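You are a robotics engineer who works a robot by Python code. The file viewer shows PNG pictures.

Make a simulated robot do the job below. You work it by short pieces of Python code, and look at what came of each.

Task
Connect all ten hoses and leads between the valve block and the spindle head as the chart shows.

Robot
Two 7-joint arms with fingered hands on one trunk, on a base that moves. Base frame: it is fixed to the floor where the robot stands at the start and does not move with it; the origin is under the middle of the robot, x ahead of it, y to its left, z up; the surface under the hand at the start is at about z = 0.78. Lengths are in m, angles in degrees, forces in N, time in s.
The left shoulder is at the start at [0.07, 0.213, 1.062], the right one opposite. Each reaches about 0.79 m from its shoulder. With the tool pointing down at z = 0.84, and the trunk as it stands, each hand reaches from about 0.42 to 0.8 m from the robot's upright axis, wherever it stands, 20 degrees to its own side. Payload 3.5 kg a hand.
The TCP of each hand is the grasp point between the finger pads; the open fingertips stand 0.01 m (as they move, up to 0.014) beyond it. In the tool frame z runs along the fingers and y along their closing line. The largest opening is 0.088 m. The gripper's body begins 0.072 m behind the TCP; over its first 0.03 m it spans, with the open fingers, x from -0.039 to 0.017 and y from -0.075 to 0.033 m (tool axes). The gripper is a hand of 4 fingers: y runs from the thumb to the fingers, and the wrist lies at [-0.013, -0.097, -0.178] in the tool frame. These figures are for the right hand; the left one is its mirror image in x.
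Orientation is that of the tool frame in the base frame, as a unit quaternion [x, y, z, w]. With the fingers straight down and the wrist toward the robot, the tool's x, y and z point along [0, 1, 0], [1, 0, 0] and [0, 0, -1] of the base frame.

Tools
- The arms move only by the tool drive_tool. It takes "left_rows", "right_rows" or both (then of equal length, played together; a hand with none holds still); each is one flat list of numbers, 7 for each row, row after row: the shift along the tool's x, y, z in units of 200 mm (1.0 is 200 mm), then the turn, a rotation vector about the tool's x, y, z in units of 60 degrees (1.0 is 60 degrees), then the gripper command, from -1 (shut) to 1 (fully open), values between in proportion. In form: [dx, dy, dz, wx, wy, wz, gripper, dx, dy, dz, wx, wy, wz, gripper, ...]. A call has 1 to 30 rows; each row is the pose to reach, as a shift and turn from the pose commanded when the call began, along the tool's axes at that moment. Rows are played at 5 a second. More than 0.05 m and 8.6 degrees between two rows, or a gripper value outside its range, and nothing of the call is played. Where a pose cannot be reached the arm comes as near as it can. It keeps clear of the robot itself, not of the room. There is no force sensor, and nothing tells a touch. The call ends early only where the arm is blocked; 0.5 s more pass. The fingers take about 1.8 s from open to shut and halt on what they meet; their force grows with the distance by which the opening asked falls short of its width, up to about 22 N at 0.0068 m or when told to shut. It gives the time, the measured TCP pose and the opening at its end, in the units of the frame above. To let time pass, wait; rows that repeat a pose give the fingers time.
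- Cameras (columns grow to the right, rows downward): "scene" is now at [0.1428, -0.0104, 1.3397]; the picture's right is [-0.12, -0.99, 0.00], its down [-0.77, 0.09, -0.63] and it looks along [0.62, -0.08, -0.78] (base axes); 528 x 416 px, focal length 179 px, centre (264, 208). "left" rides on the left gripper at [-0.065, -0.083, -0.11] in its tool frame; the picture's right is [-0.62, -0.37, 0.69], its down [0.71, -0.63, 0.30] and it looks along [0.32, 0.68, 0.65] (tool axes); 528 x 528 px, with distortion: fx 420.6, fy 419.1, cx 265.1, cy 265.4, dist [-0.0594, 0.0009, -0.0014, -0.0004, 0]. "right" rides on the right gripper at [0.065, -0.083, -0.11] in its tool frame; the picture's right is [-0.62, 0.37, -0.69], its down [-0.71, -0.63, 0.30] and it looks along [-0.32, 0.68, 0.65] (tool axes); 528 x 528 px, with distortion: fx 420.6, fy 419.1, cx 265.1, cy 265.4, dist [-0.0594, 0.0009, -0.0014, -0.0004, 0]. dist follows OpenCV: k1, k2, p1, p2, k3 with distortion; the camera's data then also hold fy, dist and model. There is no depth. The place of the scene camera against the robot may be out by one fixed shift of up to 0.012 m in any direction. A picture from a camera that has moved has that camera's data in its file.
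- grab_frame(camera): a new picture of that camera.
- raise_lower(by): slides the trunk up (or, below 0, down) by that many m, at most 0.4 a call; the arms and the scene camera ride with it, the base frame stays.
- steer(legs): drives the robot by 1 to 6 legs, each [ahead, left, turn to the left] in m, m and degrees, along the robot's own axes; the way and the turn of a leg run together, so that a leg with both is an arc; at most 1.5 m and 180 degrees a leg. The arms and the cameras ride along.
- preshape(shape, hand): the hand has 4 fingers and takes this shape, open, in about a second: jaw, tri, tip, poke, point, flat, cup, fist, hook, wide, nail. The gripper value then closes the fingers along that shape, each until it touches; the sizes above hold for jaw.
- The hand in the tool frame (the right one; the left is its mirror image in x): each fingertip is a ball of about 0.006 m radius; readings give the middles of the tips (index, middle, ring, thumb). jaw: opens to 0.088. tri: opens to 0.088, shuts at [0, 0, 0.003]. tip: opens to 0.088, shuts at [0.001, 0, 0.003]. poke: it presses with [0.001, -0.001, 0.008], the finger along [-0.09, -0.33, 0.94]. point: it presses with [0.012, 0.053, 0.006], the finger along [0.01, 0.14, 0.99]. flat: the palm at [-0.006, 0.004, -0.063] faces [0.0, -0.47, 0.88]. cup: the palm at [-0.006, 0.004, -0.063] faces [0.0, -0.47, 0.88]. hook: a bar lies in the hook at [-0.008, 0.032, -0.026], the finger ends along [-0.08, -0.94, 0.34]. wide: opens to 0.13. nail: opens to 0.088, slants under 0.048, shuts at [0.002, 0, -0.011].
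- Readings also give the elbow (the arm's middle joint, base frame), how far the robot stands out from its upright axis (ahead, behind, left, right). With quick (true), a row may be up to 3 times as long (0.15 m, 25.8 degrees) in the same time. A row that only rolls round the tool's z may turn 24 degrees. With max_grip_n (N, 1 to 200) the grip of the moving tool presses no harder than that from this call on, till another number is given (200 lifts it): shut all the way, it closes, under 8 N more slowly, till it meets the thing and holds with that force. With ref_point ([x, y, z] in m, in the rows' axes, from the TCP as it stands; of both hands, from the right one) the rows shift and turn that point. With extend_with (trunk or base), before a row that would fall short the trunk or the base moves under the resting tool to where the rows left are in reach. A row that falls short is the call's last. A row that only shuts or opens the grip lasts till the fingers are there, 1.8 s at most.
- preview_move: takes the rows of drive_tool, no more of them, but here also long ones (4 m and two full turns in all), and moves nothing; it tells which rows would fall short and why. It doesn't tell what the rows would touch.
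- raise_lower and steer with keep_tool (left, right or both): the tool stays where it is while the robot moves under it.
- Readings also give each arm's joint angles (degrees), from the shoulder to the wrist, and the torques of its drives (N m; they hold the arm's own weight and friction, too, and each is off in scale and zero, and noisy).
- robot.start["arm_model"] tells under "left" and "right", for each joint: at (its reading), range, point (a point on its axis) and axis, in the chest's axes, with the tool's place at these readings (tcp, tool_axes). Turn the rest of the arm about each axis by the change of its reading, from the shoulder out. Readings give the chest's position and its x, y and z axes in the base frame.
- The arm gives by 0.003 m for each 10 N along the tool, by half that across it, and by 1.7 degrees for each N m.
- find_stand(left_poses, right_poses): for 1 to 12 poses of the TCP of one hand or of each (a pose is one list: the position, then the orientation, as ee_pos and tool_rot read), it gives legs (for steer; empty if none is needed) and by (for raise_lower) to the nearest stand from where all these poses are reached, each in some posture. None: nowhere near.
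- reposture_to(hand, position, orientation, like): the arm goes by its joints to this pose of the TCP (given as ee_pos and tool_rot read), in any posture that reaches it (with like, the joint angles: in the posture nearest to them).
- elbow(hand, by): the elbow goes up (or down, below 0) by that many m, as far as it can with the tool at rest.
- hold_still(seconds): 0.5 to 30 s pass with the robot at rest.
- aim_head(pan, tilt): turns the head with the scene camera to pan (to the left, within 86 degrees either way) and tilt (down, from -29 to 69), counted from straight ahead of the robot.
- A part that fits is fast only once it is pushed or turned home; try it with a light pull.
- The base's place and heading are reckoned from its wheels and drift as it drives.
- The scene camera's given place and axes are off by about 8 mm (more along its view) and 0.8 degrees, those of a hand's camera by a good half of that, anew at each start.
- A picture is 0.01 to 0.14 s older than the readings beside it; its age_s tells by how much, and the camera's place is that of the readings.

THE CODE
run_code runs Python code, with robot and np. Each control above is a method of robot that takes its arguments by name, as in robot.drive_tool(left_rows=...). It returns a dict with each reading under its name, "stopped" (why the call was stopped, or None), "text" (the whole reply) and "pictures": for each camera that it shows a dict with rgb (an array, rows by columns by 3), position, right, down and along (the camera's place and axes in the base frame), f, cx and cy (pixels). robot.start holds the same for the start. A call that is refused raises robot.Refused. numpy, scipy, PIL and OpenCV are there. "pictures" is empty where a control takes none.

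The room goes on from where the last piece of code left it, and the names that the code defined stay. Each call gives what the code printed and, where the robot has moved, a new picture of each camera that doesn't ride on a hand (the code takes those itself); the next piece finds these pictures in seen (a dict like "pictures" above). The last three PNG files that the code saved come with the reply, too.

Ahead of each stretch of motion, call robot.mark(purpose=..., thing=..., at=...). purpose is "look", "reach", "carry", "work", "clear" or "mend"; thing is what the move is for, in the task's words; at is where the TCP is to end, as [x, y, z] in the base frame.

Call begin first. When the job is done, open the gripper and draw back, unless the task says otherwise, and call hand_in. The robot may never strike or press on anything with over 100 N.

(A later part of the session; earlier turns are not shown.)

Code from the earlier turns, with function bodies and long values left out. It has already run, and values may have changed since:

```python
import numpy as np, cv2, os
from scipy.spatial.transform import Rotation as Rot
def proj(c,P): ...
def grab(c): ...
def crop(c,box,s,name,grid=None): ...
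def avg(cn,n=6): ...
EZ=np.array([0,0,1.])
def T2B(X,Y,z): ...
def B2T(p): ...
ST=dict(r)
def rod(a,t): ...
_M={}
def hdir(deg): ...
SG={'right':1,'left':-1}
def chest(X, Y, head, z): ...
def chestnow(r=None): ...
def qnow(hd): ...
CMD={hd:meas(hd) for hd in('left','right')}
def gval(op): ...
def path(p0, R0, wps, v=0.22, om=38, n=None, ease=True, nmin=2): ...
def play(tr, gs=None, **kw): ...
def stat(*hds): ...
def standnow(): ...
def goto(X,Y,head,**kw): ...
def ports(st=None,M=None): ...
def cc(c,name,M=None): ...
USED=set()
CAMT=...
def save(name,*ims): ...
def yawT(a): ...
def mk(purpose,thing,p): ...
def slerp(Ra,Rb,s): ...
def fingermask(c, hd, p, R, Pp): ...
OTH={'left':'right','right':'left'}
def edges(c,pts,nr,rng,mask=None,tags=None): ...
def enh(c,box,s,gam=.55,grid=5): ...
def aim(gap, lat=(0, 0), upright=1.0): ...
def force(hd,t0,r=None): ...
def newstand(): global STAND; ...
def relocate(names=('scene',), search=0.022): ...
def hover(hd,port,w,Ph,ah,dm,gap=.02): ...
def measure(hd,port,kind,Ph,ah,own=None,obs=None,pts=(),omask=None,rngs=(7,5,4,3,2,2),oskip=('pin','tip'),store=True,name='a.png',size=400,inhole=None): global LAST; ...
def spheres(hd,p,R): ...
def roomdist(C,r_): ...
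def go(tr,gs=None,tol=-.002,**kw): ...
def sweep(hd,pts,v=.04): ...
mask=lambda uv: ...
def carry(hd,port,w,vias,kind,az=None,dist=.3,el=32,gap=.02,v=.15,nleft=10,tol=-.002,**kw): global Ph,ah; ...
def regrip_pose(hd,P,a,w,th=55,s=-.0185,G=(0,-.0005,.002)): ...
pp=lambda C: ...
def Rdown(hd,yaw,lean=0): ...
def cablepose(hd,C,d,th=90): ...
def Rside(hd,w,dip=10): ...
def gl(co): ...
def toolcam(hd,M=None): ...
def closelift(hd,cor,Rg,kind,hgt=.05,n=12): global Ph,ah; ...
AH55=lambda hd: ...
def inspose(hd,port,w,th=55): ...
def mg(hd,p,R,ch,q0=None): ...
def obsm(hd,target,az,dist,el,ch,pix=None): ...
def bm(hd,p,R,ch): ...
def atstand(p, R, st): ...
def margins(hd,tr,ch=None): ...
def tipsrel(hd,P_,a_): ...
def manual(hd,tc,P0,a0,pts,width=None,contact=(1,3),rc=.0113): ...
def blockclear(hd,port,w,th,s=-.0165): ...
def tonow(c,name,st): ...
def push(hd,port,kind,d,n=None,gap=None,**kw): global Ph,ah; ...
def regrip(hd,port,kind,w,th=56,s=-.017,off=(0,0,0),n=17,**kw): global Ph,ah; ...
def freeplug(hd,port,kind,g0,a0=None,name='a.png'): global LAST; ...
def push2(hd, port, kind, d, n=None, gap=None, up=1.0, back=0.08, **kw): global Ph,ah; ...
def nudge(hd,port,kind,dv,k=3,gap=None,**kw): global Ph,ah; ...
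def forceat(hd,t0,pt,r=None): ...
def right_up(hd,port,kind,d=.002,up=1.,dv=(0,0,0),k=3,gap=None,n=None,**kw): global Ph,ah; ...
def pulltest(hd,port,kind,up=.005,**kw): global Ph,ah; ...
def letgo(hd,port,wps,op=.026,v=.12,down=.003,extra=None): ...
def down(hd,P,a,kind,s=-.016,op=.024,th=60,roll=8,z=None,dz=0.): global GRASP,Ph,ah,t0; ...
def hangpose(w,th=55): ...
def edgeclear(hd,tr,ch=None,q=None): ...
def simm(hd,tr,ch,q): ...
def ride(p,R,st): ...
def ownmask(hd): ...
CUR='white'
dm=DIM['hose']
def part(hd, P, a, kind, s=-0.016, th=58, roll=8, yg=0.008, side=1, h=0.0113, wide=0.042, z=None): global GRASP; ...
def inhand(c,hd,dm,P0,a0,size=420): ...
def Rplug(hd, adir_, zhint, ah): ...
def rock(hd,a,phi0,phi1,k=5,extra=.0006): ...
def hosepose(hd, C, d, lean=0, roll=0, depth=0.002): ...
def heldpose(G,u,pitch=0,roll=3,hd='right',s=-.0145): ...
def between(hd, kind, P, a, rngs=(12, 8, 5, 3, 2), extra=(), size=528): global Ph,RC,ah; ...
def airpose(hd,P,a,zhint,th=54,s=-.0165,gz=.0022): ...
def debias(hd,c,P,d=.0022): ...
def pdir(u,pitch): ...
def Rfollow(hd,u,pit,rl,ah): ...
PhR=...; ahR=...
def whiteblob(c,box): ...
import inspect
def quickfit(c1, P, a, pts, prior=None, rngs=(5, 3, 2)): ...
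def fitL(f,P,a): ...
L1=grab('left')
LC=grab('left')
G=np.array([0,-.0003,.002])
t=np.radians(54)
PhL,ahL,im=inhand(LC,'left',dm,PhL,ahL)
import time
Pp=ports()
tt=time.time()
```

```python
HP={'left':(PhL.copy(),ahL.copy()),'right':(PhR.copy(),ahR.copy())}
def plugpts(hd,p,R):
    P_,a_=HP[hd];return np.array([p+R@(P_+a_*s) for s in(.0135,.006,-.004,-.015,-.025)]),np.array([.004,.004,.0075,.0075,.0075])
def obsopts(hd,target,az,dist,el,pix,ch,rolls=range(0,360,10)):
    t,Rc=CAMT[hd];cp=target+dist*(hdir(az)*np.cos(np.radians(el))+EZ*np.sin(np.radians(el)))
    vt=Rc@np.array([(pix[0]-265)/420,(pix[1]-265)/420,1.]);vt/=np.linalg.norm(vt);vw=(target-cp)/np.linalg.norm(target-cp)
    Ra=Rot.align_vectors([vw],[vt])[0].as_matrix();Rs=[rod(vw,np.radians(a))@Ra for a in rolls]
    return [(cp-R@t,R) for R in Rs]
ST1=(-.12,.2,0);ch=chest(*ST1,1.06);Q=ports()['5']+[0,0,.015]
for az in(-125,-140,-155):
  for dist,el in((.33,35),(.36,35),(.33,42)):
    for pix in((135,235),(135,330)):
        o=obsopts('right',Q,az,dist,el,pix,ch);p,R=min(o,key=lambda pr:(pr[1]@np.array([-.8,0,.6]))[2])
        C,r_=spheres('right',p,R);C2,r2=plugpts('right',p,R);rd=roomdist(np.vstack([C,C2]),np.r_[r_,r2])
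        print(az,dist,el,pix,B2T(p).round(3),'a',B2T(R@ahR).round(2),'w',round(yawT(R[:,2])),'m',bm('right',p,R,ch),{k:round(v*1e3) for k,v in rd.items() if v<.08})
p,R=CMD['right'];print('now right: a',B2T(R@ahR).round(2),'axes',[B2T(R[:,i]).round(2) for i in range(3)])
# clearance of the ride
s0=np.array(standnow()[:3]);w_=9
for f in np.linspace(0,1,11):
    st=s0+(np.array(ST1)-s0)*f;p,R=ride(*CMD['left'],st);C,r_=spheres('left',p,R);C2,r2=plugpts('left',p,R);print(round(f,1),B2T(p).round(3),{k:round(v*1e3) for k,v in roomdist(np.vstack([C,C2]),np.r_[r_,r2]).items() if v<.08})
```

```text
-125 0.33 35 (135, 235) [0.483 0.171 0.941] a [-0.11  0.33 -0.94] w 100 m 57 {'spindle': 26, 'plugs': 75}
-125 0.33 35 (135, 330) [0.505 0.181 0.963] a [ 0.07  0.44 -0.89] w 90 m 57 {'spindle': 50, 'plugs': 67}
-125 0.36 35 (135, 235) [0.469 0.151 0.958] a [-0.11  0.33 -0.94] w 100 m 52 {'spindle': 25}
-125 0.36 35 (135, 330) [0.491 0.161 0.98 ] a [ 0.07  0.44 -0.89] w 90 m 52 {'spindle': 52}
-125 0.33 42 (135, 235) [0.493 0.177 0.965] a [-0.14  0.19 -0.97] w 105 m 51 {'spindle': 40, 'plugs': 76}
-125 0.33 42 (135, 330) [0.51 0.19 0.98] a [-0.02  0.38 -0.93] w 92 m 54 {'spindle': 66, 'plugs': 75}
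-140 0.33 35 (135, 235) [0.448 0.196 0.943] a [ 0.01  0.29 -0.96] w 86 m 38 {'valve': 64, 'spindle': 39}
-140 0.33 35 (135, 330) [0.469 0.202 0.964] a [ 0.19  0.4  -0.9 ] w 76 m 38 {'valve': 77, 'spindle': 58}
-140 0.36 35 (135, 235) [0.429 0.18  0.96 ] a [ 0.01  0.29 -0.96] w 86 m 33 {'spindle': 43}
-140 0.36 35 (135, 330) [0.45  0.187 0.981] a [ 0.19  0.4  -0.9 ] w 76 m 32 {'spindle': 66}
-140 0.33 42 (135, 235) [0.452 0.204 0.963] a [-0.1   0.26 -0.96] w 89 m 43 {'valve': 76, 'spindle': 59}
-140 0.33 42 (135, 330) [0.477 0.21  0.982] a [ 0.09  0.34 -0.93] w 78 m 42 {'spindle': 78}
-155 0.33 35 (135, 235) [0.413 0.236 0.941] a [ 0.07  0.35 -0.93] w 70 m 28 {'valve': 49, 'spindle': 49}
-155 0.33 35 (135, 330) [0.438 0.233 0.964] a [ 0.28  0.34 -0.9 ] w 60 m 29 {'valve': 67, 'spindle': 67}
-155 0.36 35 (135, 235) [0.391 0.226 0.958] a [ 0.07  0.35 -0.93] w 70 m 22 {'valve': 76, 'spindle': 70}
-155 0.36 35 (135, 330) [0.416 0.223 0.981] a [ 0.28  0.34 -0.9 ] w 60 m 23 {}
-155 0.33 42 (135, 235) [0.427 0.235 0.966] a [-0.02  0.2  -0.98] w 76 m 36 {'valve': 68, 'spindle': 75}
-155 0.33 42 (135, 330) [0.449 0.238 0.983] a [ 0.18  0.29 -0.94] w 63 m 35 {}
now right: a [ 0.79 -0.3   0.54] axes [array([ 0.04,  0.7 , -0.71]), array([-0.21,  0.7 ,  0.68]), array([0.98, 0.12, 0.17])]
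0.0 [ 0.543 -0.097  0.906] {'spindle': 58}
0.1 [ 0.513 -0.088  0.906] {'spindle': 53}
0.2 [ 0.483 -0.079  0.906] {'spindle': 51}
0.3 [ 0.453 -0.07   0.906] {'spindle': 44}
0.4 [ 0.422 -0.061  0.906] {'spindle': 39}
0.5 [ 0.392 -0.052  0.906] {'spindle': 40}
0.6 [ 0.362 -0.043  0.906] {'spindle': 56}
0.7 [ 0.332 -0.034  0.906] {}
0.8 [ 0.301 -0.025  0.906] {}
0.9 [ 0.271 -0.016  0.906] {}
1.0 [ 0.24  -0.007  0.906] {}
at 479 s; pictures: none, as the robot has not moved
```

```python
from scipy.optimize import least_squares
NS=22
def frame_z(z,xh=np.array([1.,0.3,0.1])):
    z=z/np.linalg.norm(z);x=xh-z*(xh@z);x/=np.linalg.norm(x);return np.array([x,np.cross(z,x),z]).T
def rodpts(p0,Rs,L): return p0+np.r_[[np.zeros(3)],np.cumsum(Rs[:,:,2]*L/NS,0)]
def rodsolve(Rs,e0,e1,L=.48,B=.005,GJ=.8,plugw=.2,it=25):
    # weights in units of hose weight per m; e0=(p,F) start, e1=(p,F) end or None (free)
    ds=L/NS;Rr=Rot.from_matrix(Rs);kb=np.sqrt(B/ds)*np.array([1,1,np.sqrt(GJ)]);F0=Rot.from_matrix(e0[1])
    def res(x):
        R_=Rr*Rot.from_rotvec(x.reshape(-1,3));M=R_.as_matrix();P=rodpts(e0[0],M,L)
        r=[((R_[:-1].inv()*R_[1:]).as_rotvec()*kb).ravel(),(F0.inv()*R_[0]).as_rotvec()*kb*1.414]
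        Eg=ds*((P[1:,2]+P[:-1,2])/2+1).sum()
        if e1 is None: Eg+=plugw*(P[-1,2]+1)
        else: r+=[(R_[-1].inv()*Rot.from_matrix(e1[1])).as_rotvec()*kb*1.414,(P[-1]-e1[0])*40]
        return np.concatenate(r),Eg
    from scipy.optimize import minimize
    def fg(x):
        R_=Rr*Rot.from_rotvec(x.reshape(-1,3));M=R_.as_matrix();P=rodpts(e0[0],M,L)
        Al=Rot.concatenate([F0,R_]+([Rot.from_matrix(e1[1])] if e1 is not None else []));om=(Al[:-1].inv()*Al[1:]).as_rotvec()
        k=np.tile(kb**2,(len(om),1));k[0]*=2
        if e1 is not None:k[-1]*=2
        E=.5*(k*om*om).sum();m=k*om;mp=m-.5*np.cross(om,m);mm=m+.5*np.cross(om,m)
        g=np.zeros((NS,3));g+=mp[:NS];g[:len(om)-1]-=mm[1:]
        wgt=ds*(NS-np.arange(NS)-.5);E+=ds*((P[1:,2]+P[:-1,2])/2).sum();f=np.outer(wgt,EZ)
        if e1 is None:E+=plugw*P[-1,2];f=f+plugw*EZ
        else:d=P[-1]-e1[0];E+=.5*1600*d@d;f=f+1600*d
        fl=np.einsum('nji,nj->ni',M,f);g+=ds*np.cross([0,0,1.],fl)
        xx=x.reshape(-1,3);g=g+.5*np.cross(xx,g)
        return E,g.ravel(),m
    for rep in range(4):
        s=minimize(lambda x:fg(x)[:2],np.zeros(NS*3),jac=True,method='L-BFGS-B',options=dict(maxiter=120,gtol=1e-6,ftol=1e-12))
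        m=fg(s.x)[2];Rr=Rr*Rot.from_rotvec(s.x.reshape(-1,3))
        if np.abs(s.x).max()<.01:break
    M=Rr.as_matrix();return M,rodpts(e0[0],M,L),e0[1]@m[0],(None if e1 is None else -e1[1]@m[-1])
def rear(hd,p,R,hp=None):
    P_,a_=hp or HP[hd];return p+R@(P_-.0375*a_),-R@a_
pr,dr=rear('right',*CMD['right']);pl,dl=rear('left',*CMD['left']);print(B2T(pr),B2T(pl))
F0=frame_z(dr);tt=time.time()
for B in(.002,.003,.005):
    Rs=np.array([F0]*NS);Rs,PP,m0,_=rodsolve(Rs,(pr,F0),None,.47,B);print(B,B2T(PP[-1]),B2T(Rs[-1][:,2]).round(2),m0.round(3),round(time.time()-tt,1))
SC=grab('scene');cs=cc(SC,'scene');A=SC['rgb'].copy()
for u in proj(cs,PP):cv2.circle(A,(int(u[0]),int(u[1])),2,(255,0,0),-1)
RCm=grab('right');A2=RCm['rgb'].copy();cr=cc(RCm,'right')
for u in proj(cr,PP[:8]):cv2.circle(A2,(int(np.clip(u[0],-99,999)),int(np.clip(u[1],-99,999))),3,(255,0,0),-1)
save('a.png',A,A2)
```

```text
[ 0.612  -0.1516  1.3839] [ 0.5457 -0.0983  0.9267]
0.002 [ 0.5593 -0.1318  0.9274] [-0.  0. -1.] [-0.021 -0.027 -0.   ] 0.1
0.003 [ 0.5456 -0.1267  0.9309] [-0.01  0.   -1.  ] [-0.026 -0.033  0.   ] 0.1
0.005 [ 0.5228 -0.1181  0.9368] [-0.03  0.01 -1.  ] [-0.033 -0.042  0.   ] 0.1
at 479 s; pictures: a.png
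```

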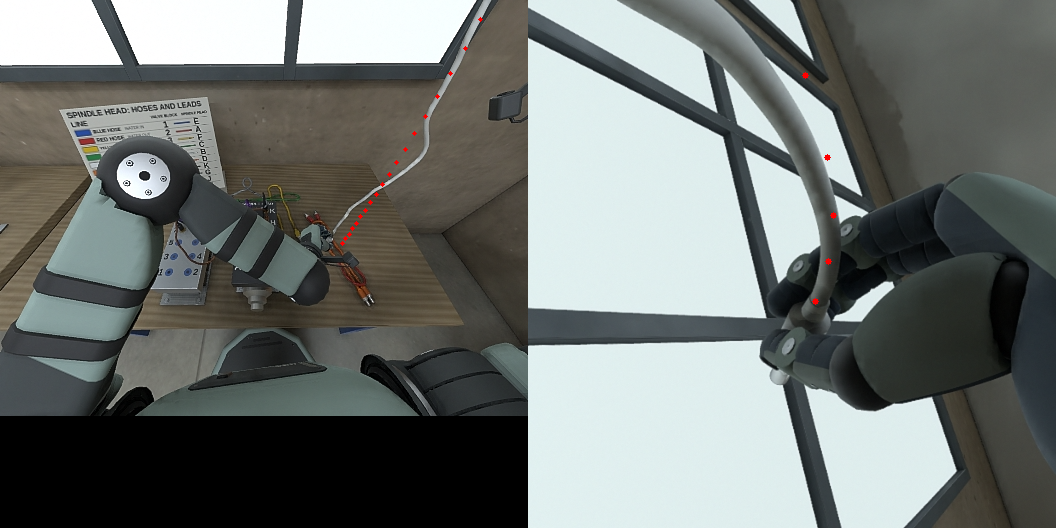

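```python
def hoseinit(pR,pL,L=.47,B=.002):
    pr,dr=rear('right',*pR);pl,dl=rear('left',*pL);F0=frame_z(dr)
    Rs,PP,m0,_=rodsolve(np.array([F0]*NS),(pr,F0),None,L,B);Rs,PP,m0,_=rodsolve(Rs,(pr,F0),None,L,B)
    F1=Rot.align_vectors([-dl],[Rs[-1][:,2]])[0].as_matrix()@Rs[-1]
    return dict(Rs=Rs,fR=pR[1].T@F0,fL=pL[1].T@F1,L=L,B=B)
def hosesim(H,trL,trR,show=True):
    H=dict(H);out=[];N=max(len(trL),len(trR));log=[]
    for i in range(N):
        pL=trL[min(i,len(trL)-1)];pR=trR[min(i,len(trR)-1)]
        H['Rs'],PP,m0,m1=rodsolve(H['Rs'],(rear('right',*pR)[0],pR[1]@H['fR']),(rear('left',*pL)[0],pL[1]@H['fL']),H['L'],H['B'])
        d=[]
        for hd,pp,sl in(('right',pR,slice(1,None)),('left',pL,slice(0,-1))):
            C,r_=spheres(hd,*pp);d.append((np.linalg.norm(PP[sl,None]-C[None],axis=2)-r_).min()-.0035)
        out.append(PP);log.append((i,(pR[1].T@m0*1e3).round().astype(int).tolist(),(pL[1].T@m1*1e3).round().astype(int).tolist(),[round(v*1e3) for v in d],round(np.linalg.norm(PP[0]-PP[-1]),2)))
    if show:
        for l in log[::max(1,N//10)]+[log[-1]]:print(l)
    return H,out
def plot3(curves,hands=(),name='a.png',S=900,cols=None):
    ims=[]
    for ax,(i,j,f) in enumerate(((1,0,lambda t:(int((.6-t[1])*S*.55),int((.95-t[0])*S*.55))),(1,2,lambda t:(int((.6-t[1])*S*.55),int((1.5-t[2])*S*.55))),(0,2,lambda t:(int((t[0]-.1)*S*.55),int((1.5-t[2])*S*.55))))):
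        A=np.full((420,460,3),255,np.uint8)
        for k,v in ports().items():cv2.circle(A,f(B2T(v)),3,(0,0,0),-1 if k in USED else 1)
        for hd,p,R in hands:
            for c,r in zip(*spheres(hd,p,R)):cv2.circle(A,f(B2T(c)),max(1,int(r*S*.55)),(190,190,190),1)
        for n,PP in enumerate(curves):
            col=cols[n] if cols else (int(255*n/max(1,len(curves)-1)),0,int(255-255*n/max(1,len(curves)-1)))
            cv2.polylines(A,[np.array([f(B2T(p)) for p in PP])],False,col,1,cv2.LINE_AA)
        ims.append(A)
    save(name,*ims)
ST1=(-.12,.2,0);ch=chest(*ST1,1.06)
pR0=ride(*CMD['right'],ST1);pL0=ride(*CMD['left'],ST1)
WL=-60;pLh=hover('left','5',WL,*HP['left'],dm,.02)
o=obsopts('right',ports()['5']+[0,0,.015],-130,.34,40,(135,280),ch);k0=int(np.argmin([(pr[1]@np.array([-.8,0,.6]))[2] for pr in o]))
for k in range(k0-3,k0+4):
    p,R=o[k%36];print(k,B2T(p).round(3),'a',B2T(R@ahR).round(2),'m',bm('right',p,R,ch))
pRo=o[k0]
Rm=slerp(pR0[1],pRo[1],.5);print([B2T(Rm[:,i]).round(2) for i in range(3)],np.degrees(Rot.from_matrix(pR0[1].T@pRo[1]).magnitude()))
trR=path(*pR0,[(T2B(.36,-.08,1.2),Rm),pRo],n=30);trL=path(*pL0,[(T2B(.33,.1,.99),slerp(pL0[1],pLh[1],.3)),(T2B(.5,.31,.99),pLh[1]),pLh],n=30)
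print(simm('right',trR,ch,qnow('right')));print(simm('left',trL,ch,qnow('left')))
H0=hoseinit(pR0,pL0);H1,out=hosesim(H0,trL,trR);plot3(out[::3]+[out[-1]],[('left',*trL[-1]),('right',*trR[-1])])
```

```text
21 [0.5   0.183 0.988] a [ 0.2   0.08 -0.98] m 51
22 [0.495 0.182 0.982] a [ 0.12  0.15 -0.98] m 53
23 [0.489 0.182 0.977] a [ 0.04  0.22 -0.97] m 54
24 [0.482 0.182 0.973] a [-0.03  0.31 -0.95] m 51
25 [0.475 0.184 0.969] a [-0.09  0.39 -0.92] m 47
26 [0.468 0.187 0.967] a [-0.13  0.48 -0.87] m 44
27 [0.461 0.191 0.965] a [-0.16  0.57 -0.81] m 41
[array([-0.36,  0.93,  0.01]), array([0.6 , 0.22, 0.77]), array([ 0.71,  0.29, -0.64])] 133.6545485021854
[24, 23, 22, 22, 21, 21, 20, 20, 20, 20, 20, 20, 21, 21, 22, 23, 23, 24, 25, 25, 26, 28, 29, 31, 34, 37, 41, 46, 50, 52]
[8, 10, 13, 17, 20, 21, 21, 20, 20, 20, 20, 20, 21, 21, 22, 23, 24, 26, 28, 30, 32, 35, 38, 41, 45, 48, 51, 54, 57, 58]
(0, [-19, -18, -13], [1, 2, -1], [21, 31], np.float64(0.46))
(3, [-8, -4, -5], [-9, -2, 13], [20, 30], np.float64(0.4))
(6, [-10, -1, -4], [-13, -3, 19], [19, 26], np.float64(0.35))
(9, [-13, -4, -5], [-13, -3, 21], [21, 27], np.float64(0.33))
(12, [-16, -10, -6], [-12, 0, 22], [21, 29], np.float64(0.33))
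(15, [-18, -20, -6], [-11, 5, 22], [22, 29], np.float64(0.35))
(18, [-16, -25, -3], [-10, 8, 22], [22, 30], np.float64(0.35))
(21, [-15, -22, 0], [-8, 4, 23], [22, 29], np.float64(0.32))
(24, [-13, -13, 3], [-4, -3, 20], [22, 26], np.float64(0.27))
(27, [-10, -6, 5], [1, -10, 16], [21, 29], np.float64(0.21))
(29, [-9, -4, 7], [3, -11, 14], [20, 30], np.float64(0.19))
at 479 s; pictures: a.png
```

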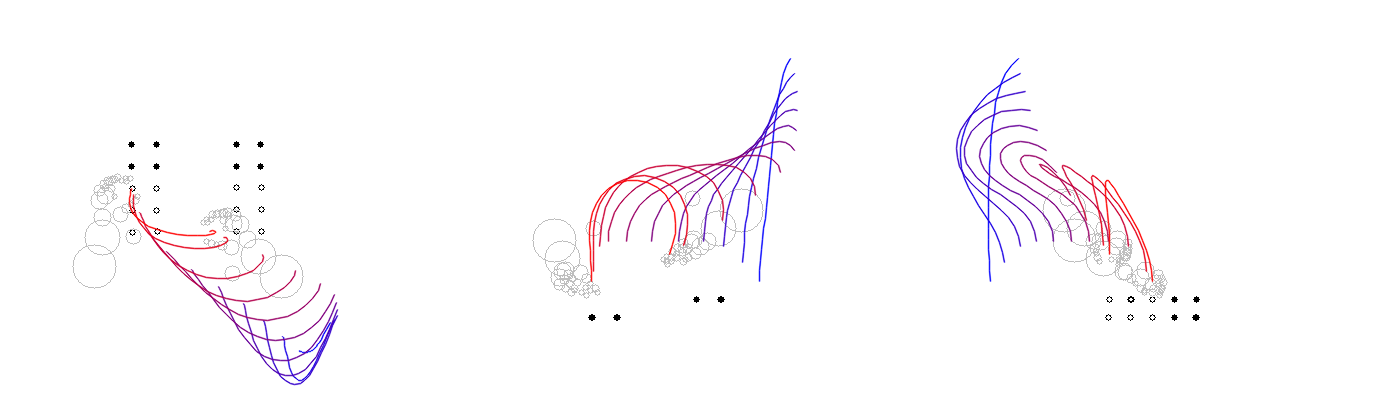

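```python
mk('carry','white hose to ports 5 and B',pL0[0])
r=goto(*ST1);newstand();print(r['stopped'],r['left_opening'],r['right_opening'])
relocate(('scene',));stat()
LC=grab('left');RCm=grab('right');save('a.png',LC['rgb'],RCm['rgb'])
```

```text
None 0.0108 0.0084
stand [-0.116  0.198  0.3    1.061] offset [-3.7 -0.6  0.1  0.1  0.1  5.6] [['A', 'B']] res 0.1
left T [ 0.2474 -0.0105  0.905 ] err mm [0. 0. 0.] deg 0.0 open 0.0108 q [124.9, -18.7, 72.3, 117.3, 60.3, 42.0, 71.5] elb [0.18 0.29 1.21]
right T [ 0.3192 -0.0773  1.3884] err mm [0. 0. 0.] deg 0.0 open 0.0084 q [155.9, 84.0, 76.8, 120.3, 12.8, 8.3, -119.5] elb [-0.02 -0.31  1.11]
at 482 s; pictures: scene, a.png
```

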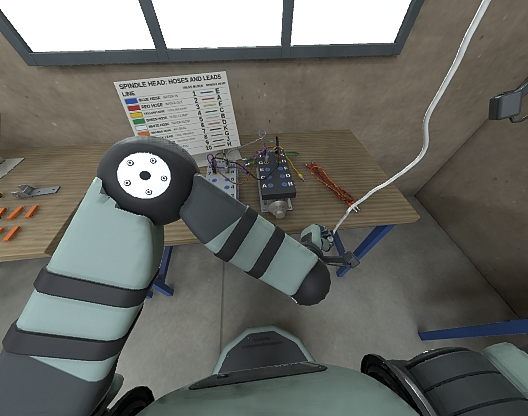

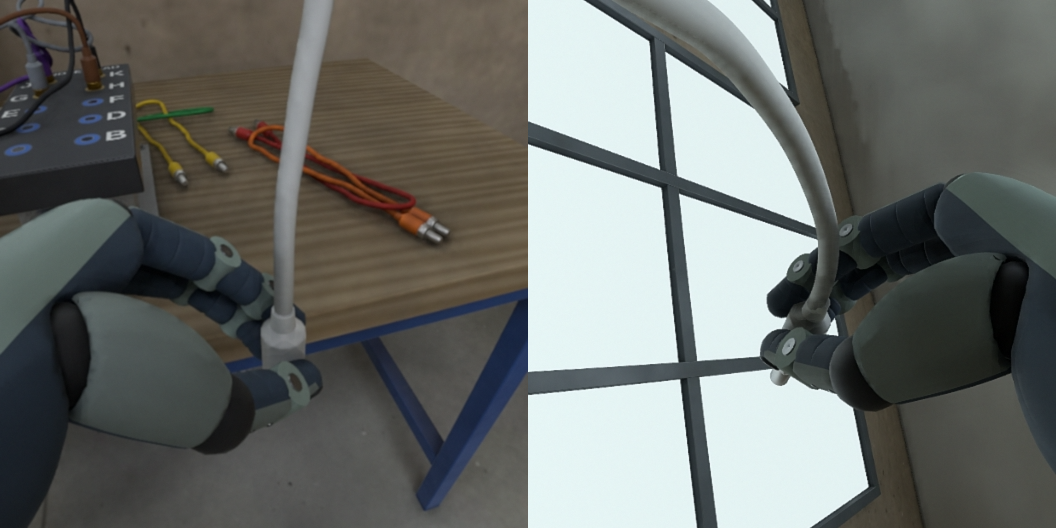

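```python
relocate(('scene','left'))
ch=chestnow()
pLh=hover('left','5',WL,*HP['left'],dm,.02)
o=obsopts('right',ports()['5']+[0,0,.015],-130,.34,40,(135,280),ch);k0=int(np.argmin([(pr[1]@np.array([-.8,0,.6]))[2] for pr in o]));pRo=o[k0]
pR0=CMD['right'];pL0=CMD['left'];Rm=slerp(pR0[1],pRo[1],.5)
pLa=(pLh[0]+T2B(-.015,.01,.075),pLh[1])
trR=path(*pR0,[(T2B(.36,-.07,1.19),Rm),pRo],n=26);trL=path(*pL0,[(T2B(.31,.09,.99),slerp(pL0[1],pLh[1],.3)),(T2B(.46,.27,1.01),pLh[1]),pLa],n=26)
H0=hoseinit(pR0,pL0);H1,out=hosesim(H0,trL,trR)
mk('carry','white hose to ports 5 and B',pLa[0])
r=go({'left':trL,'right':trR});stat()
LC=grab('left');RCm=grab('right');save('a.png',LC['rgb'],RCm['rgb'])
```

```text
stand [-0.116  0.198  0.3    1.061] offset [-4.1  2.6  0.1  0.1  0.1  9.6] [['B'], ['B', 'F']] res 2.3
(0, [-16, -15, -11], [0, 1, 1], [21, 31], np.float64(0.46))
(2, [-8, -4, -5], [-8, -2, 11], [20, 30], np.float64(0.41))
(4, [-8, 0, -4], [-12, -4, 17], [19, 26], np.float64(0.36))
(6, [-9, 1, -4], [-14, -6, 20], [18, 19], np.float64(0.32))
(8, [-12, -1, -4], [-14, -6, 22], [19, 19], np.float64(0.31))
(10, [-14, -3, -5], [-13, -5, 23], [21, 21], np.float64(0.3))
(12, [-16, -7, -5], [-12, -4, 23], [21, 25], np.float64(0.3))
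(14, [-17, -10, -4], [-11, -2, 23], [21, 27], np.float64(0.3))
(16, [-16, -11, -2], [-9, -2, 23], [22, 26], np.float64(0.29))
(18, [-15, -10, 0], [-7, -4, 22], [22, 21], np.float64(0.27))
(20, [-13, -6, 3], [-4, -5, 20], [22, 23], np.float64(0.25))
(22, [-8, -2, 7], [1, -5, 16], [19, 30], np.float64(0.21))
(24, [-1, 3, 12], [6, -1, 9], [15, 31], np.float64(0.19))
(25, [1, 4, 13], [7, 0, 8], [15, 31], np.float64(0.18))
rows 26 near: {}
left T [0.5554 0.3422 0.9851] err mm [ 0.1 -0.3 -0.6] deg 0.31 open 0.0099 q [119.2, 39.8, 59.2, 92.2, 29.6, 14.2, 11.3] elb [0.17 0.58 1.16]
right T [0.4832 0.1851 0.9741] err mm [0.2 2.9 1.2] deg 0.25 open 0.009 q [109.2, 37.9, 71.2, 94.7, 22.9, -1.3, -9.2] elb [ 0.19 -0.17  1.13]
at 488 s; pictures: scene, a.png
```

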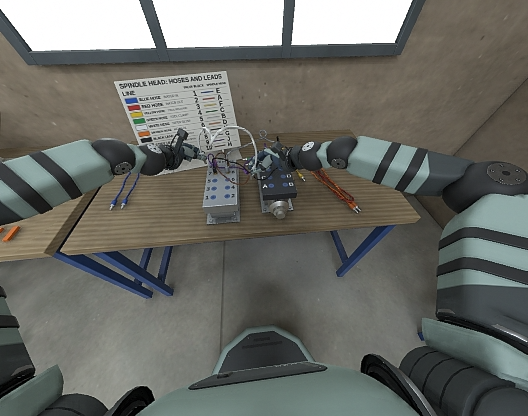

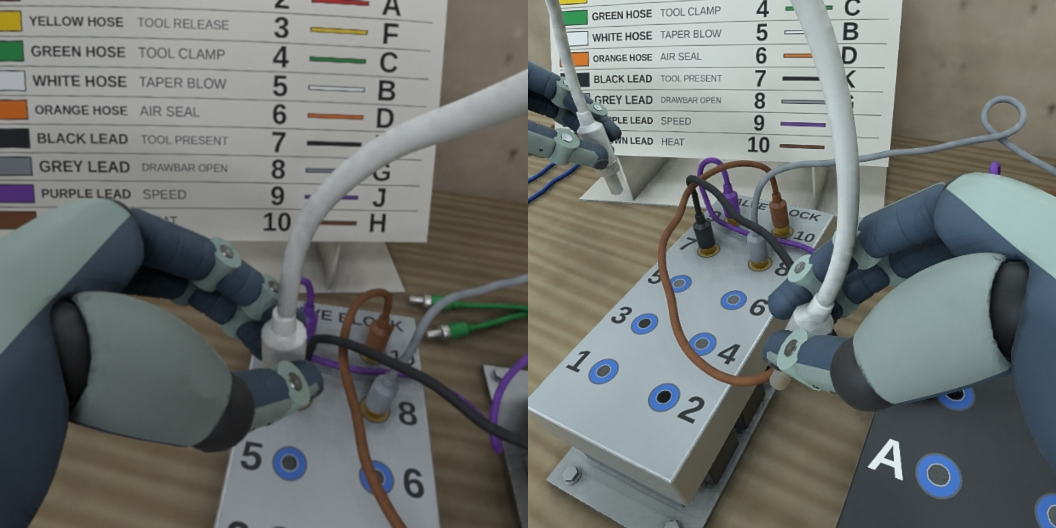

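```python
relocate(('left','right'))
hd='left';Ph,ah=HP['left']
Ph,ah=measure('left','5','hose',Ph,ah,oskip=());tipsrel('left',Ph,ah)
print(standnow())
```

```text
stand [-0.116  0.198  0.3    1.061] offset [-3.6  1.1  0.1  0.1  0.1  6.9] [['5', '6'], ['1', '2', '3', '4', '5', '6', 'A', 'C']] res 4.6
l:5,6 1.7mm/0.1px r:1,2,3,4,5,6,A 0.1mm/0.1px tip-port T mm [-15.8   8.6  93.4] nut gap 108.8 tilt [-1.9 -5.7] in hand [12.7 -0.2 13. ] [ 0.733 -0.059  0.677] [26, 39]
index s -22.2 e 5.4 y 8.6 r 10.2
middle s -11.8 e -3.6 y 11.2 r 11.8
thumb s -16.0 e -0.0 y -10.7 r 10.7
(np.float64(-0.11636069011923014), np.float64(0.197752496305297), np.float64(0.29999999999999716), 1.0612)
at 488 s; pictures: a.png
```

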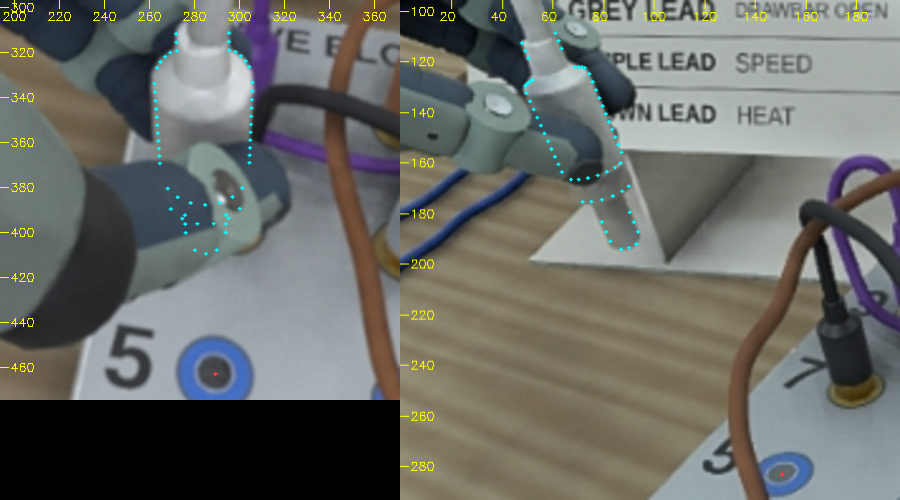

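```python
p1,R1=aim(.012)
print(blockclear('left','5',WL,47))
mk('carry','white hose to port 5',p1)
r=go({'left':path(*CMD['left'],[(p1+[0,0,.03],R1),(p1,R1)],v=.1)})
Ph,ah=measure('left','5','hose',Ph,ah,oskip=());tipsrel('left',Ph,ah);stat()
save('b.png',LAST['own']['rgb'],LAST['obs']['rgb'])
```

```text
([6, 16], 12)
rows 7 near: {'l-plugs': (17, 6)}
l:5 0.2mm/0.0px r:1,2,3,4,5,6,A,C 0.2mm/0.1px tip-port T mm [-3.3 -1.  13. ] nut gap 28.5 tilt [-3.3 -1.9] in hand [12.5 -2.  12.1] [ 0.731 -0.127  0.671] [26, 34]
index s -22.2 e 6.0 y 9.0 r 10.8
middle s -12.0 e -3.1 y 12.3 r 12.7
thumb s -14.8 e 0.5 y -9.8 r 9.8
left T [0.5708 0.3309 0.9035] err mm [ 0.8  0.4 -1. ] deg 0.3 open 0.0099 q [110.2, 34.6, 55.0, 89.1, 21.3, 23.1, 6.0] elb [0.2  0.56 1.13]
right T [0.4831 0.1848 0.9743] err mm [0.1 2.7 1.4] deg 0.25 open 0.0084 q [109.4, 37.9, 71.3, 94.7, 23.1, -1.4, -9.1] elb [ 0.19 -0.18  1.13]
at 490 s; pictures: scene, a.png, b.png
```

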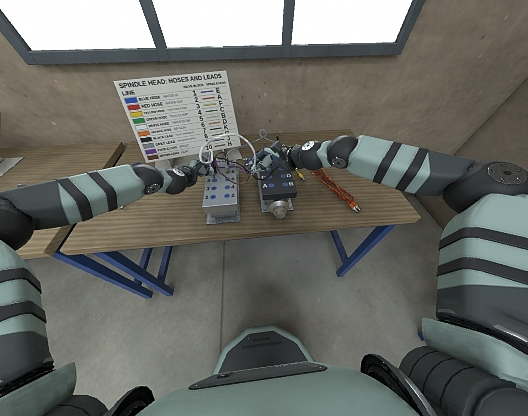

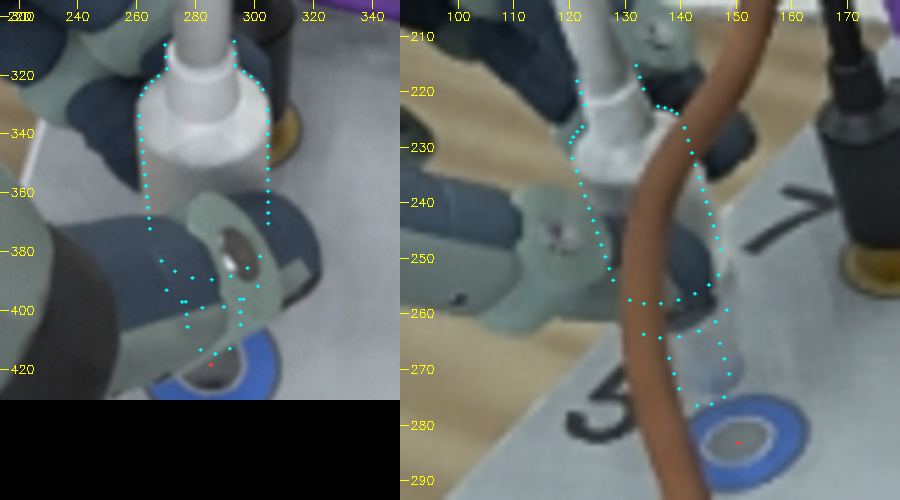

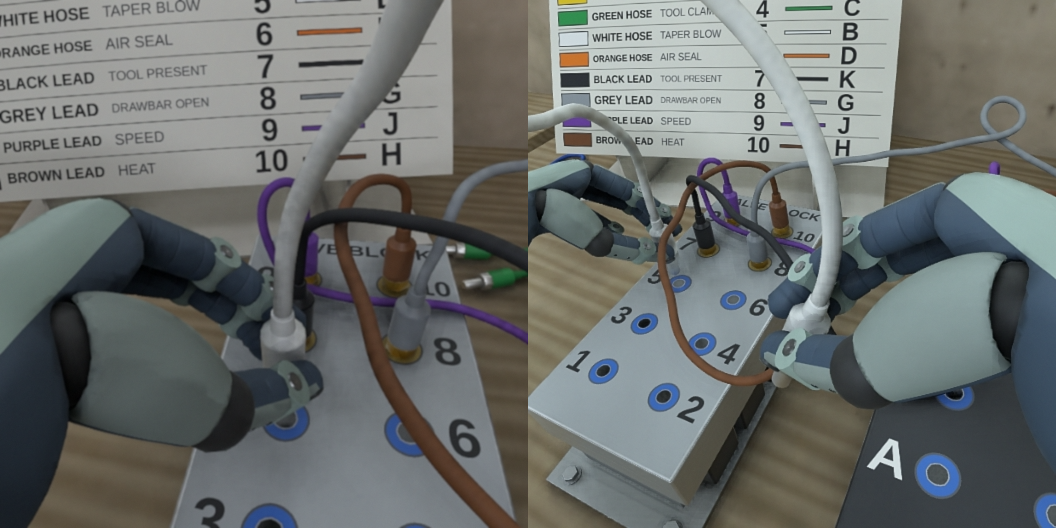

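```python
OB=avg('right',6);OW=avg('left',4)
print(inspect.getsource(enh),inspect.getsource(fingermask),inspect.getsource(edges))
A=crop(OB,(110,205,180,300),8,None,10).astype(float);A=np.clip((A-70)*2.2,0,255).astype(np.uint8);save('a.png',A)
```

```text
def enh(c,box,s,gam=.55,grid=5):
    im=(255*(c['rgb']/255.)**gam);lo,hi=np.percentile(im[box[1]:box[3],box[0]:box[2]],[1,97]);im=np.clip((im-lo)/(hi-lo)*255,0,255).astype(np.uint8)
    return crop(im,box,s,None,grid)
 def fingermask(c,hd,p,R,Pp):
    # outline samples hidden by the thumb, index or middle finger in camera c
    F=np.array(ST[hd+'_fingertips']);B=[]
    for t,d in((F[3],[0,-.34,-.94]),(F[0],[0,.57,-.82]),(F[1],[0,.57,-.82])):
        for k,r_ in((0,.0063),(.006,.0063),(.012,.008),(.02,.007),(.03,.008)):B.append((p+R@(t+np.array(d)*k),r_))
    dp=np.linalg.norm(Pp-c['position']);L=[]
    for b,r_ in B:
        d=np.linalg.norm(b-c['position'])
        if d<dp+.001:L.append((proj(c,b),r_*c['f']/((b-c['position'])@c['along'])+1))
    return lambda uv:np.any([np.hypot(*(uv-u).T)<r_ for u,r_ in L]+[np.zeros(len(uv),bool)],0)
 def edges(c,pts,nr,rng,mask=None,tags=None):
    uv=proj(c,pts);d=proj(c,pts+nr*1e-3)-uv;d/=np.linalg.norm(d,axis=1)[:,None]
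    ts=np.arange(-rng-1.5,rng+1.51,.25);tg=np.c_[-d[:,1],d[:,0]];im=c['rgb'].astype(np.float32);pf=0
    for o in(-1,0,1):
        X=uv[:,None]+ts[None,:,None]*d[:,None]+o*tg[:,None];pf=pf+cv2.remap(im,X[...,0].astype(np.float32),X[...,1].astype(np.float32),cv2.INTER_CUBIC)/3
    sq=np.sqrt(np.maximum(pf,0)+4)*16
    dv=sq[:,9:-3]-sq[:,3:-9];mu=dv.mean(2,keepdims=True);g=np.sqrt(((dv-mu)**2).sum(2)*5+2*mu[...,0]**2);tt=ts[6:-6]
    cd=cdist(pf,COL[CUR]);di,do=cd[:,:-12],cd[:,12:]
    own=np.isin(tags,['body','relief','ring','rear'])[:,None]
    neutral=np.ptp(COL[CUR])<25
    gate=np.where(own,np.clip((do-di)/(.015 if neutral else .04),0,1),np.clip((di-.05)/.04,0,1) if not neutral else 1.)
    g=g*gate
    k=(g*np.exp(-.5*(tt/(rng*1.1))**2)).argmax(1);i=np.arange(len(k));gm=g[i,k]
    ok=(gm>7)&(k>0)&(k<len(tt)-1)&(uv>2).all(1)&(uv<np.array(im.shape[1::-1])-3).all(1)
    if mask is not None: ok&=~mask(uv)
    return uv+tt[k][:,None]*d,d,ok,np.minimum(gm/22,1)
at 490 s; pictures: a.png
```

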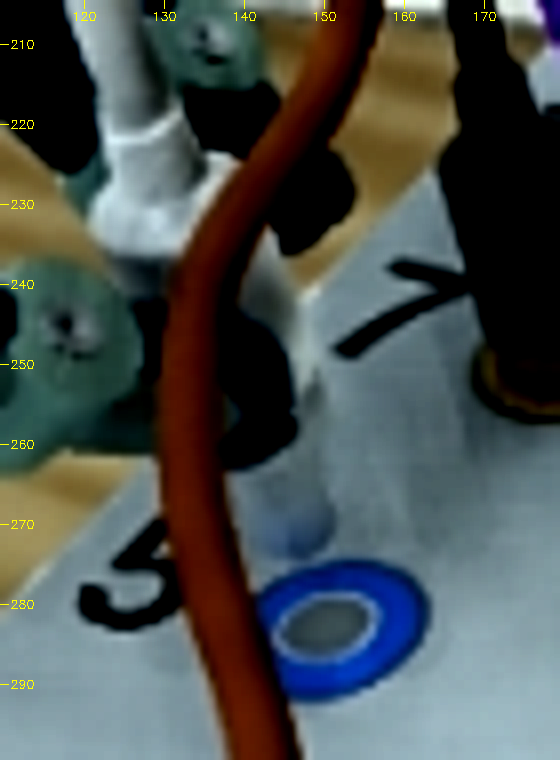

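```python
def colmask(c,fn,dil=2):
    im=c['rgb'].astype(float);m=cv2.dilate(fn(im).astype(np.uint8),np.ones((2*dil+1,2*dil+1),np.uint8))>0
    return lambda uv:m[np.clip(uv[:,1].round().astype(int),0,m.shape[0]-1),np.clip(uv[:,0].round().astype(int),0,m.shape[1]-1)]
isbrown=lambda im:(im[...,0]>im[...,1]*1.3)&(im[...,0]>im[...,2]*1.6)&(im[...,0]>50)
Ph,ah=np.array([.0127,-.0004,.013]),np.array([.733,-.05,.678])
Ph,ah=measure('left','5','hose',Ph,ah,own=OW,obs=OB,pts=[(.0155,(146.3,271.2),.25)],omask=colmask(OB,isbrown),rngs=(4,3,2,2),store=False);tipsrel('left',Ph,ah)
```

```text
l:5 0.2mm/0.0px r:1,2,3,4,5,6,A 0.2mm/0.1px tip-port T mm [ 0.5  0.4 12.5] nut gap 28.0 tilt [1.6 0.2] in hand [12.7  0.5 12.8] [ 0.727 -0.035  0.686] [26, 25]
index s -21.8 e 5.8 y 8.5 r 10.2
middle s -11.4 e -3.4 y 10.8 r 11.3
thumb s -16.1 e 0.3 y -11.0 r 11.0
at 490 s; pictures: a.png
```

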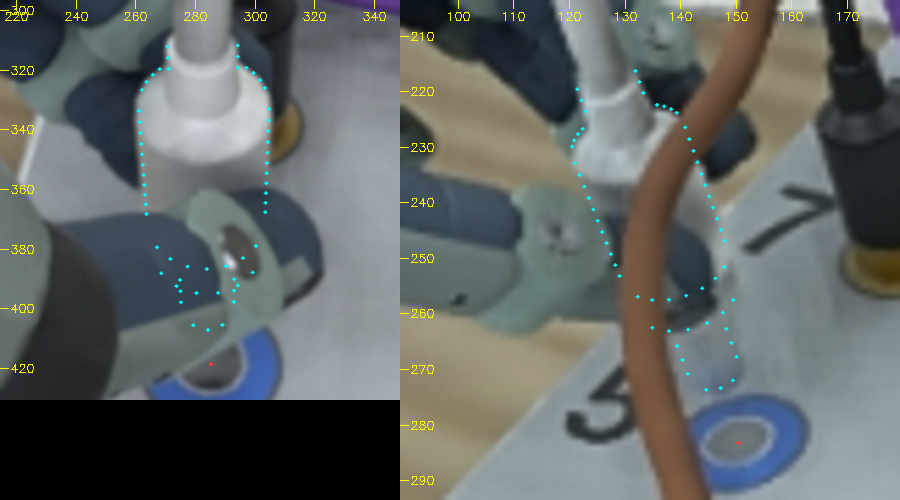

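```python
hd='left';t0=np.array(ST[hd+'_joint torques'])
p1,R1_=aim(.003,upright=.6);p2,_=aim(-.009,upright=.6);mk('work','white hose into port 5',p2)
r=play({hd:path(*CMD[hd],[(p1,R1_)],n=3)+path(p1,R1_,[(p2,R1_)],n=4)});print('F',force(hd,t0),r[hd+'_opening'])
OB=grab('right')
Ph,ah=measure(hd,'5','hose',Ph,ah,obs=OB,omask=colmask(OB,isbrown),rngs=(5,4,3,2,2),store=False,inhole=.007);print('give',(B2T(LAST['p']-CMD[hd][0])*1e3).round(1));tipsrel(hd,Ph,ah)
```

```text
F [ 0.7 -0.   2.8] 0.0104
l:3,6 0.8mm/0.0px r:1,2,3,4,6,A 0.4mm/0.1px tip-port T mm [-0.1  0.1 -7.3] nut gap 8.2 tilt [-1.2  1.2] in hand [12.7  0.3 11.4] [ 0.752 -0.052  0.658] [27, 20]
give [1.1 0.5 1.5]
index s -20.8 e 5.9 y 7.0 r 9.2
middle s -9.1 e -2.8 y 9.9 r 10.3
thumb s -15.0 e 0.7 y -11.0 r 11.0
at 492 s; pictures: scene, a.png
```

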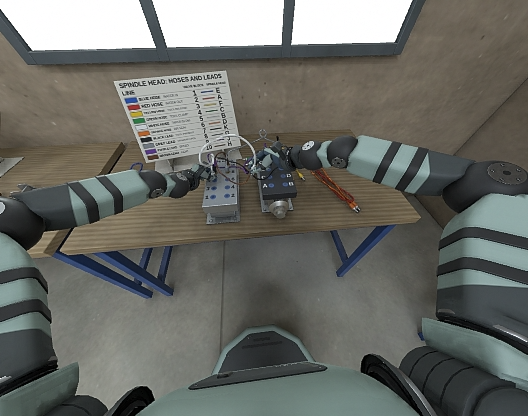

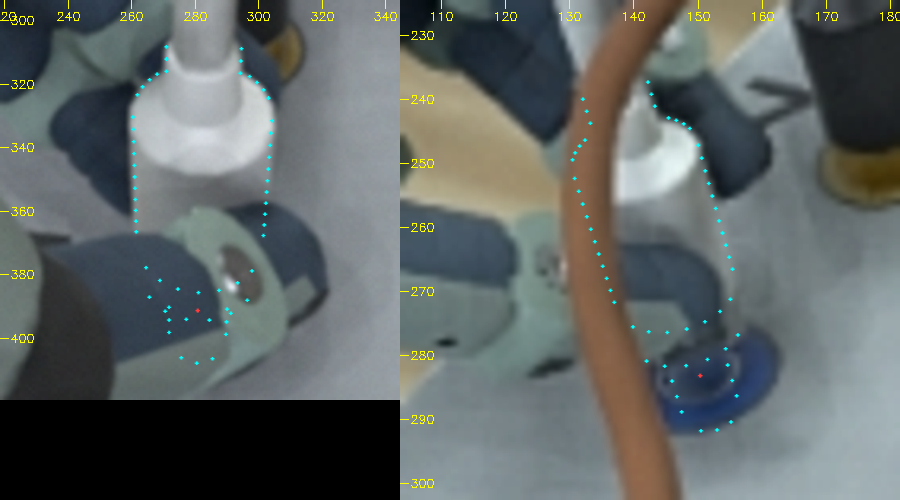

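```python
def press(hd,port,d,up=1.,dv=(0,0,0),k=3,gap=.003,n=None,maskfn=None,kind='hose',**kw):
    global Ph,ah
    L=LAST;ax=np.cross(L['a'],-EZ);an=up*np.arcsin(np.linalg.norm(ax));ax=ax/max(np.linalg.norm(ax),1e-9);p0,R0_=CMD[hd];tr=[]
    for i in range(k):
        f_=(i+1)/k;dR=rod(ax,an*f_);tr.append((p0+(dR-np.eye(3))@(L['p']-L['Q'])+f_*(T2B(*dv)-[0,0,d]),dR@R0_))
    mk('work',CUR+' '+kind+' home in port '+port,tr[-1][0])
    r=play({hd:tr},**({'max_grip_n':n} if n else {}));print('F',force(hd,t0),r[hd+'_opening'])
    OB=grab(OTH[hd])
    Ph,ah=measure(hd,port,kind,Ph,ah,obs=OB,omask=colmask(OB,maskfn) if maskfn else None,rngs=(7,5,4,3,2,2),store=False,inhole=gap,**kw);print('give',(B2T(LAST['p']-CMD[hd][0])*1e3).round(1));tipsrel(hd,Ph,ah)
press('left','5',.008,up=.5,n=16,maskfn=isbrown,gap=.004)
```

```text
F [ 1.7 -0.3  8.7] 0.0101
l:3,6 1.9mm/0.0px r:1,2,3,4,6,A 1.3mm/0.1px tip-port T mm [ 0.1 -0.1 -9.8] nut gap 5.7 tilt [-0.1  0.2] in hand [12.   0.7 11. ] [ 0.745 -0.051  0.666] [26, 21]
give [0.6 0.4 6.3]
index s -20.5 e 7.4 y 7.2 r 10.3
middle s -8.4 e -2.9 y 9.6 r 10.0
thumb s -14.3 e 1.5 y -10.0 r 10.2
at 492 s; pictures: scene, a.png
```

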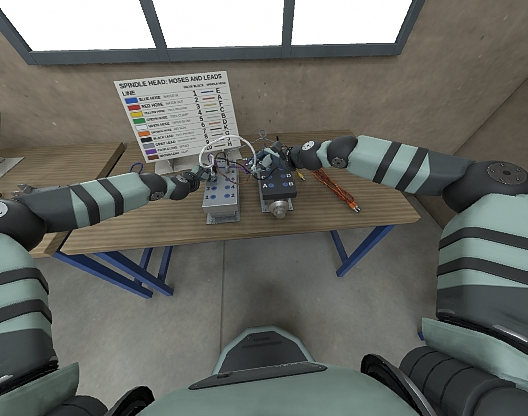

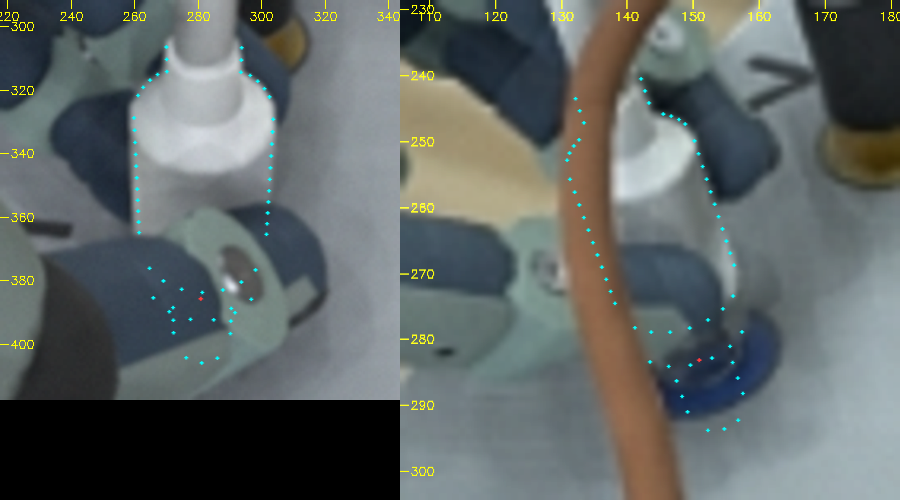

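```python
press('left','5',.009,up=.5,n=19,maskfn=isbrown,gap=.003)
```

```text
F [-0.3  0.7 14.1] 0.0103
l:3,6 0.6mm/0.0px r:1,2,3,4,6,A 1.1mm/0.1px tip-port T mm [ -0.2  -0.2 -14.8] nut gap 0.7 tilt [-1.1 -0.3] in hand [11.9  0.3 10.2] [ 0.75  -0.073  0.658] [28, 23]
give [1.2 0.2 9.7]
index s -20.2 e 6.7 y 7.0 r 9.7
middle s -8.6 e -3.2 y 9.7 r 10.2
thumb s -14.3 e 2.4 y -10.8 r 11.0
at 493 s; pictures: scene, a.png
```

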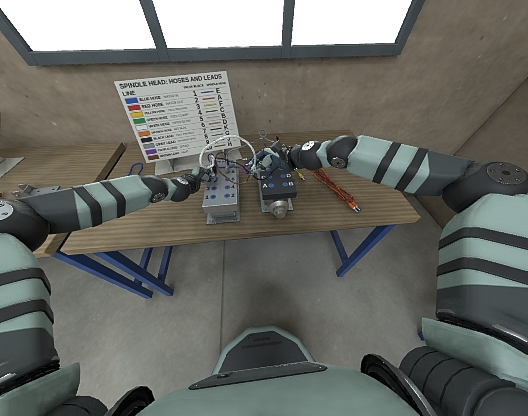

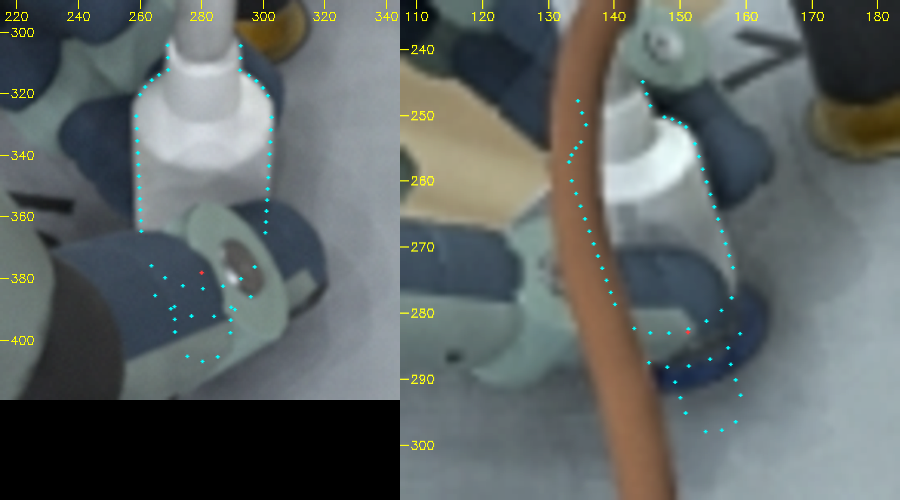

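```python
press('left','5',.003,up=0,k=2,maskfn=isbrown,gap=.001)
OBm=colmask(LAST['obs'],isbrown)
g=pulltest('left','5','hose',up=.004,omask=OBm);print(g);stat()
```

```text
F [ 0.6  0.2 16.2] 0.0104
l:3,6 0.5mm/0.0px r:1,2,3,4,6,A 0.7mm/0.1px tip-port T mm [ -0.1  -0.3 -14.8] nut gap 0.7 tilt [-1.  -0.4] in hand [11.5  0.3  9.8] [ 0.75  -0.074  0.657] [28, 23]
give [ 1.2  0.3 12.1]
index s -19.7 e 6.7 y 7.1 r 9.8
middle s -8.0 e -3.2 y 9.8 r 10.3
thumb s -13.7 e 2.4 y -10.7 r 11.0
pull F [ 2.9 -1.2 -5.7]
l:3,6 1.3mm/0.0px r:1,2,3,4,6,A,C 0.6mm/0.1px tip-port T mm [  0.4  -0.2 -14.5] nut gap 1.0 tilt [ 1.5 -0.7] in hand [12.7  0.7 11.8] [ 0.721 -0.024  0.692] [28, 24]
0.0010142449580450297
left T [0.5692 0.3311 0.8785] err mm [-1.1  0.4 -2.2] deg 0.31 open 0.0099 q [106.7, 34.6, 55.3, 88.2, 19.0, 24.1, 4.7] elb [0.2  0.56 1.12]
right T [0.4837 0.1852 0.9733] err mm [0.7 3.1 0.4] deg 0.25 open 0.0082 q [109.6, 37.9, 71.3, 94.8, 23.2, -1.4, -9.0] elb [ 0.19 -0.17  1.13]
at 495 s; pictures: scene, a.png, c.png
```

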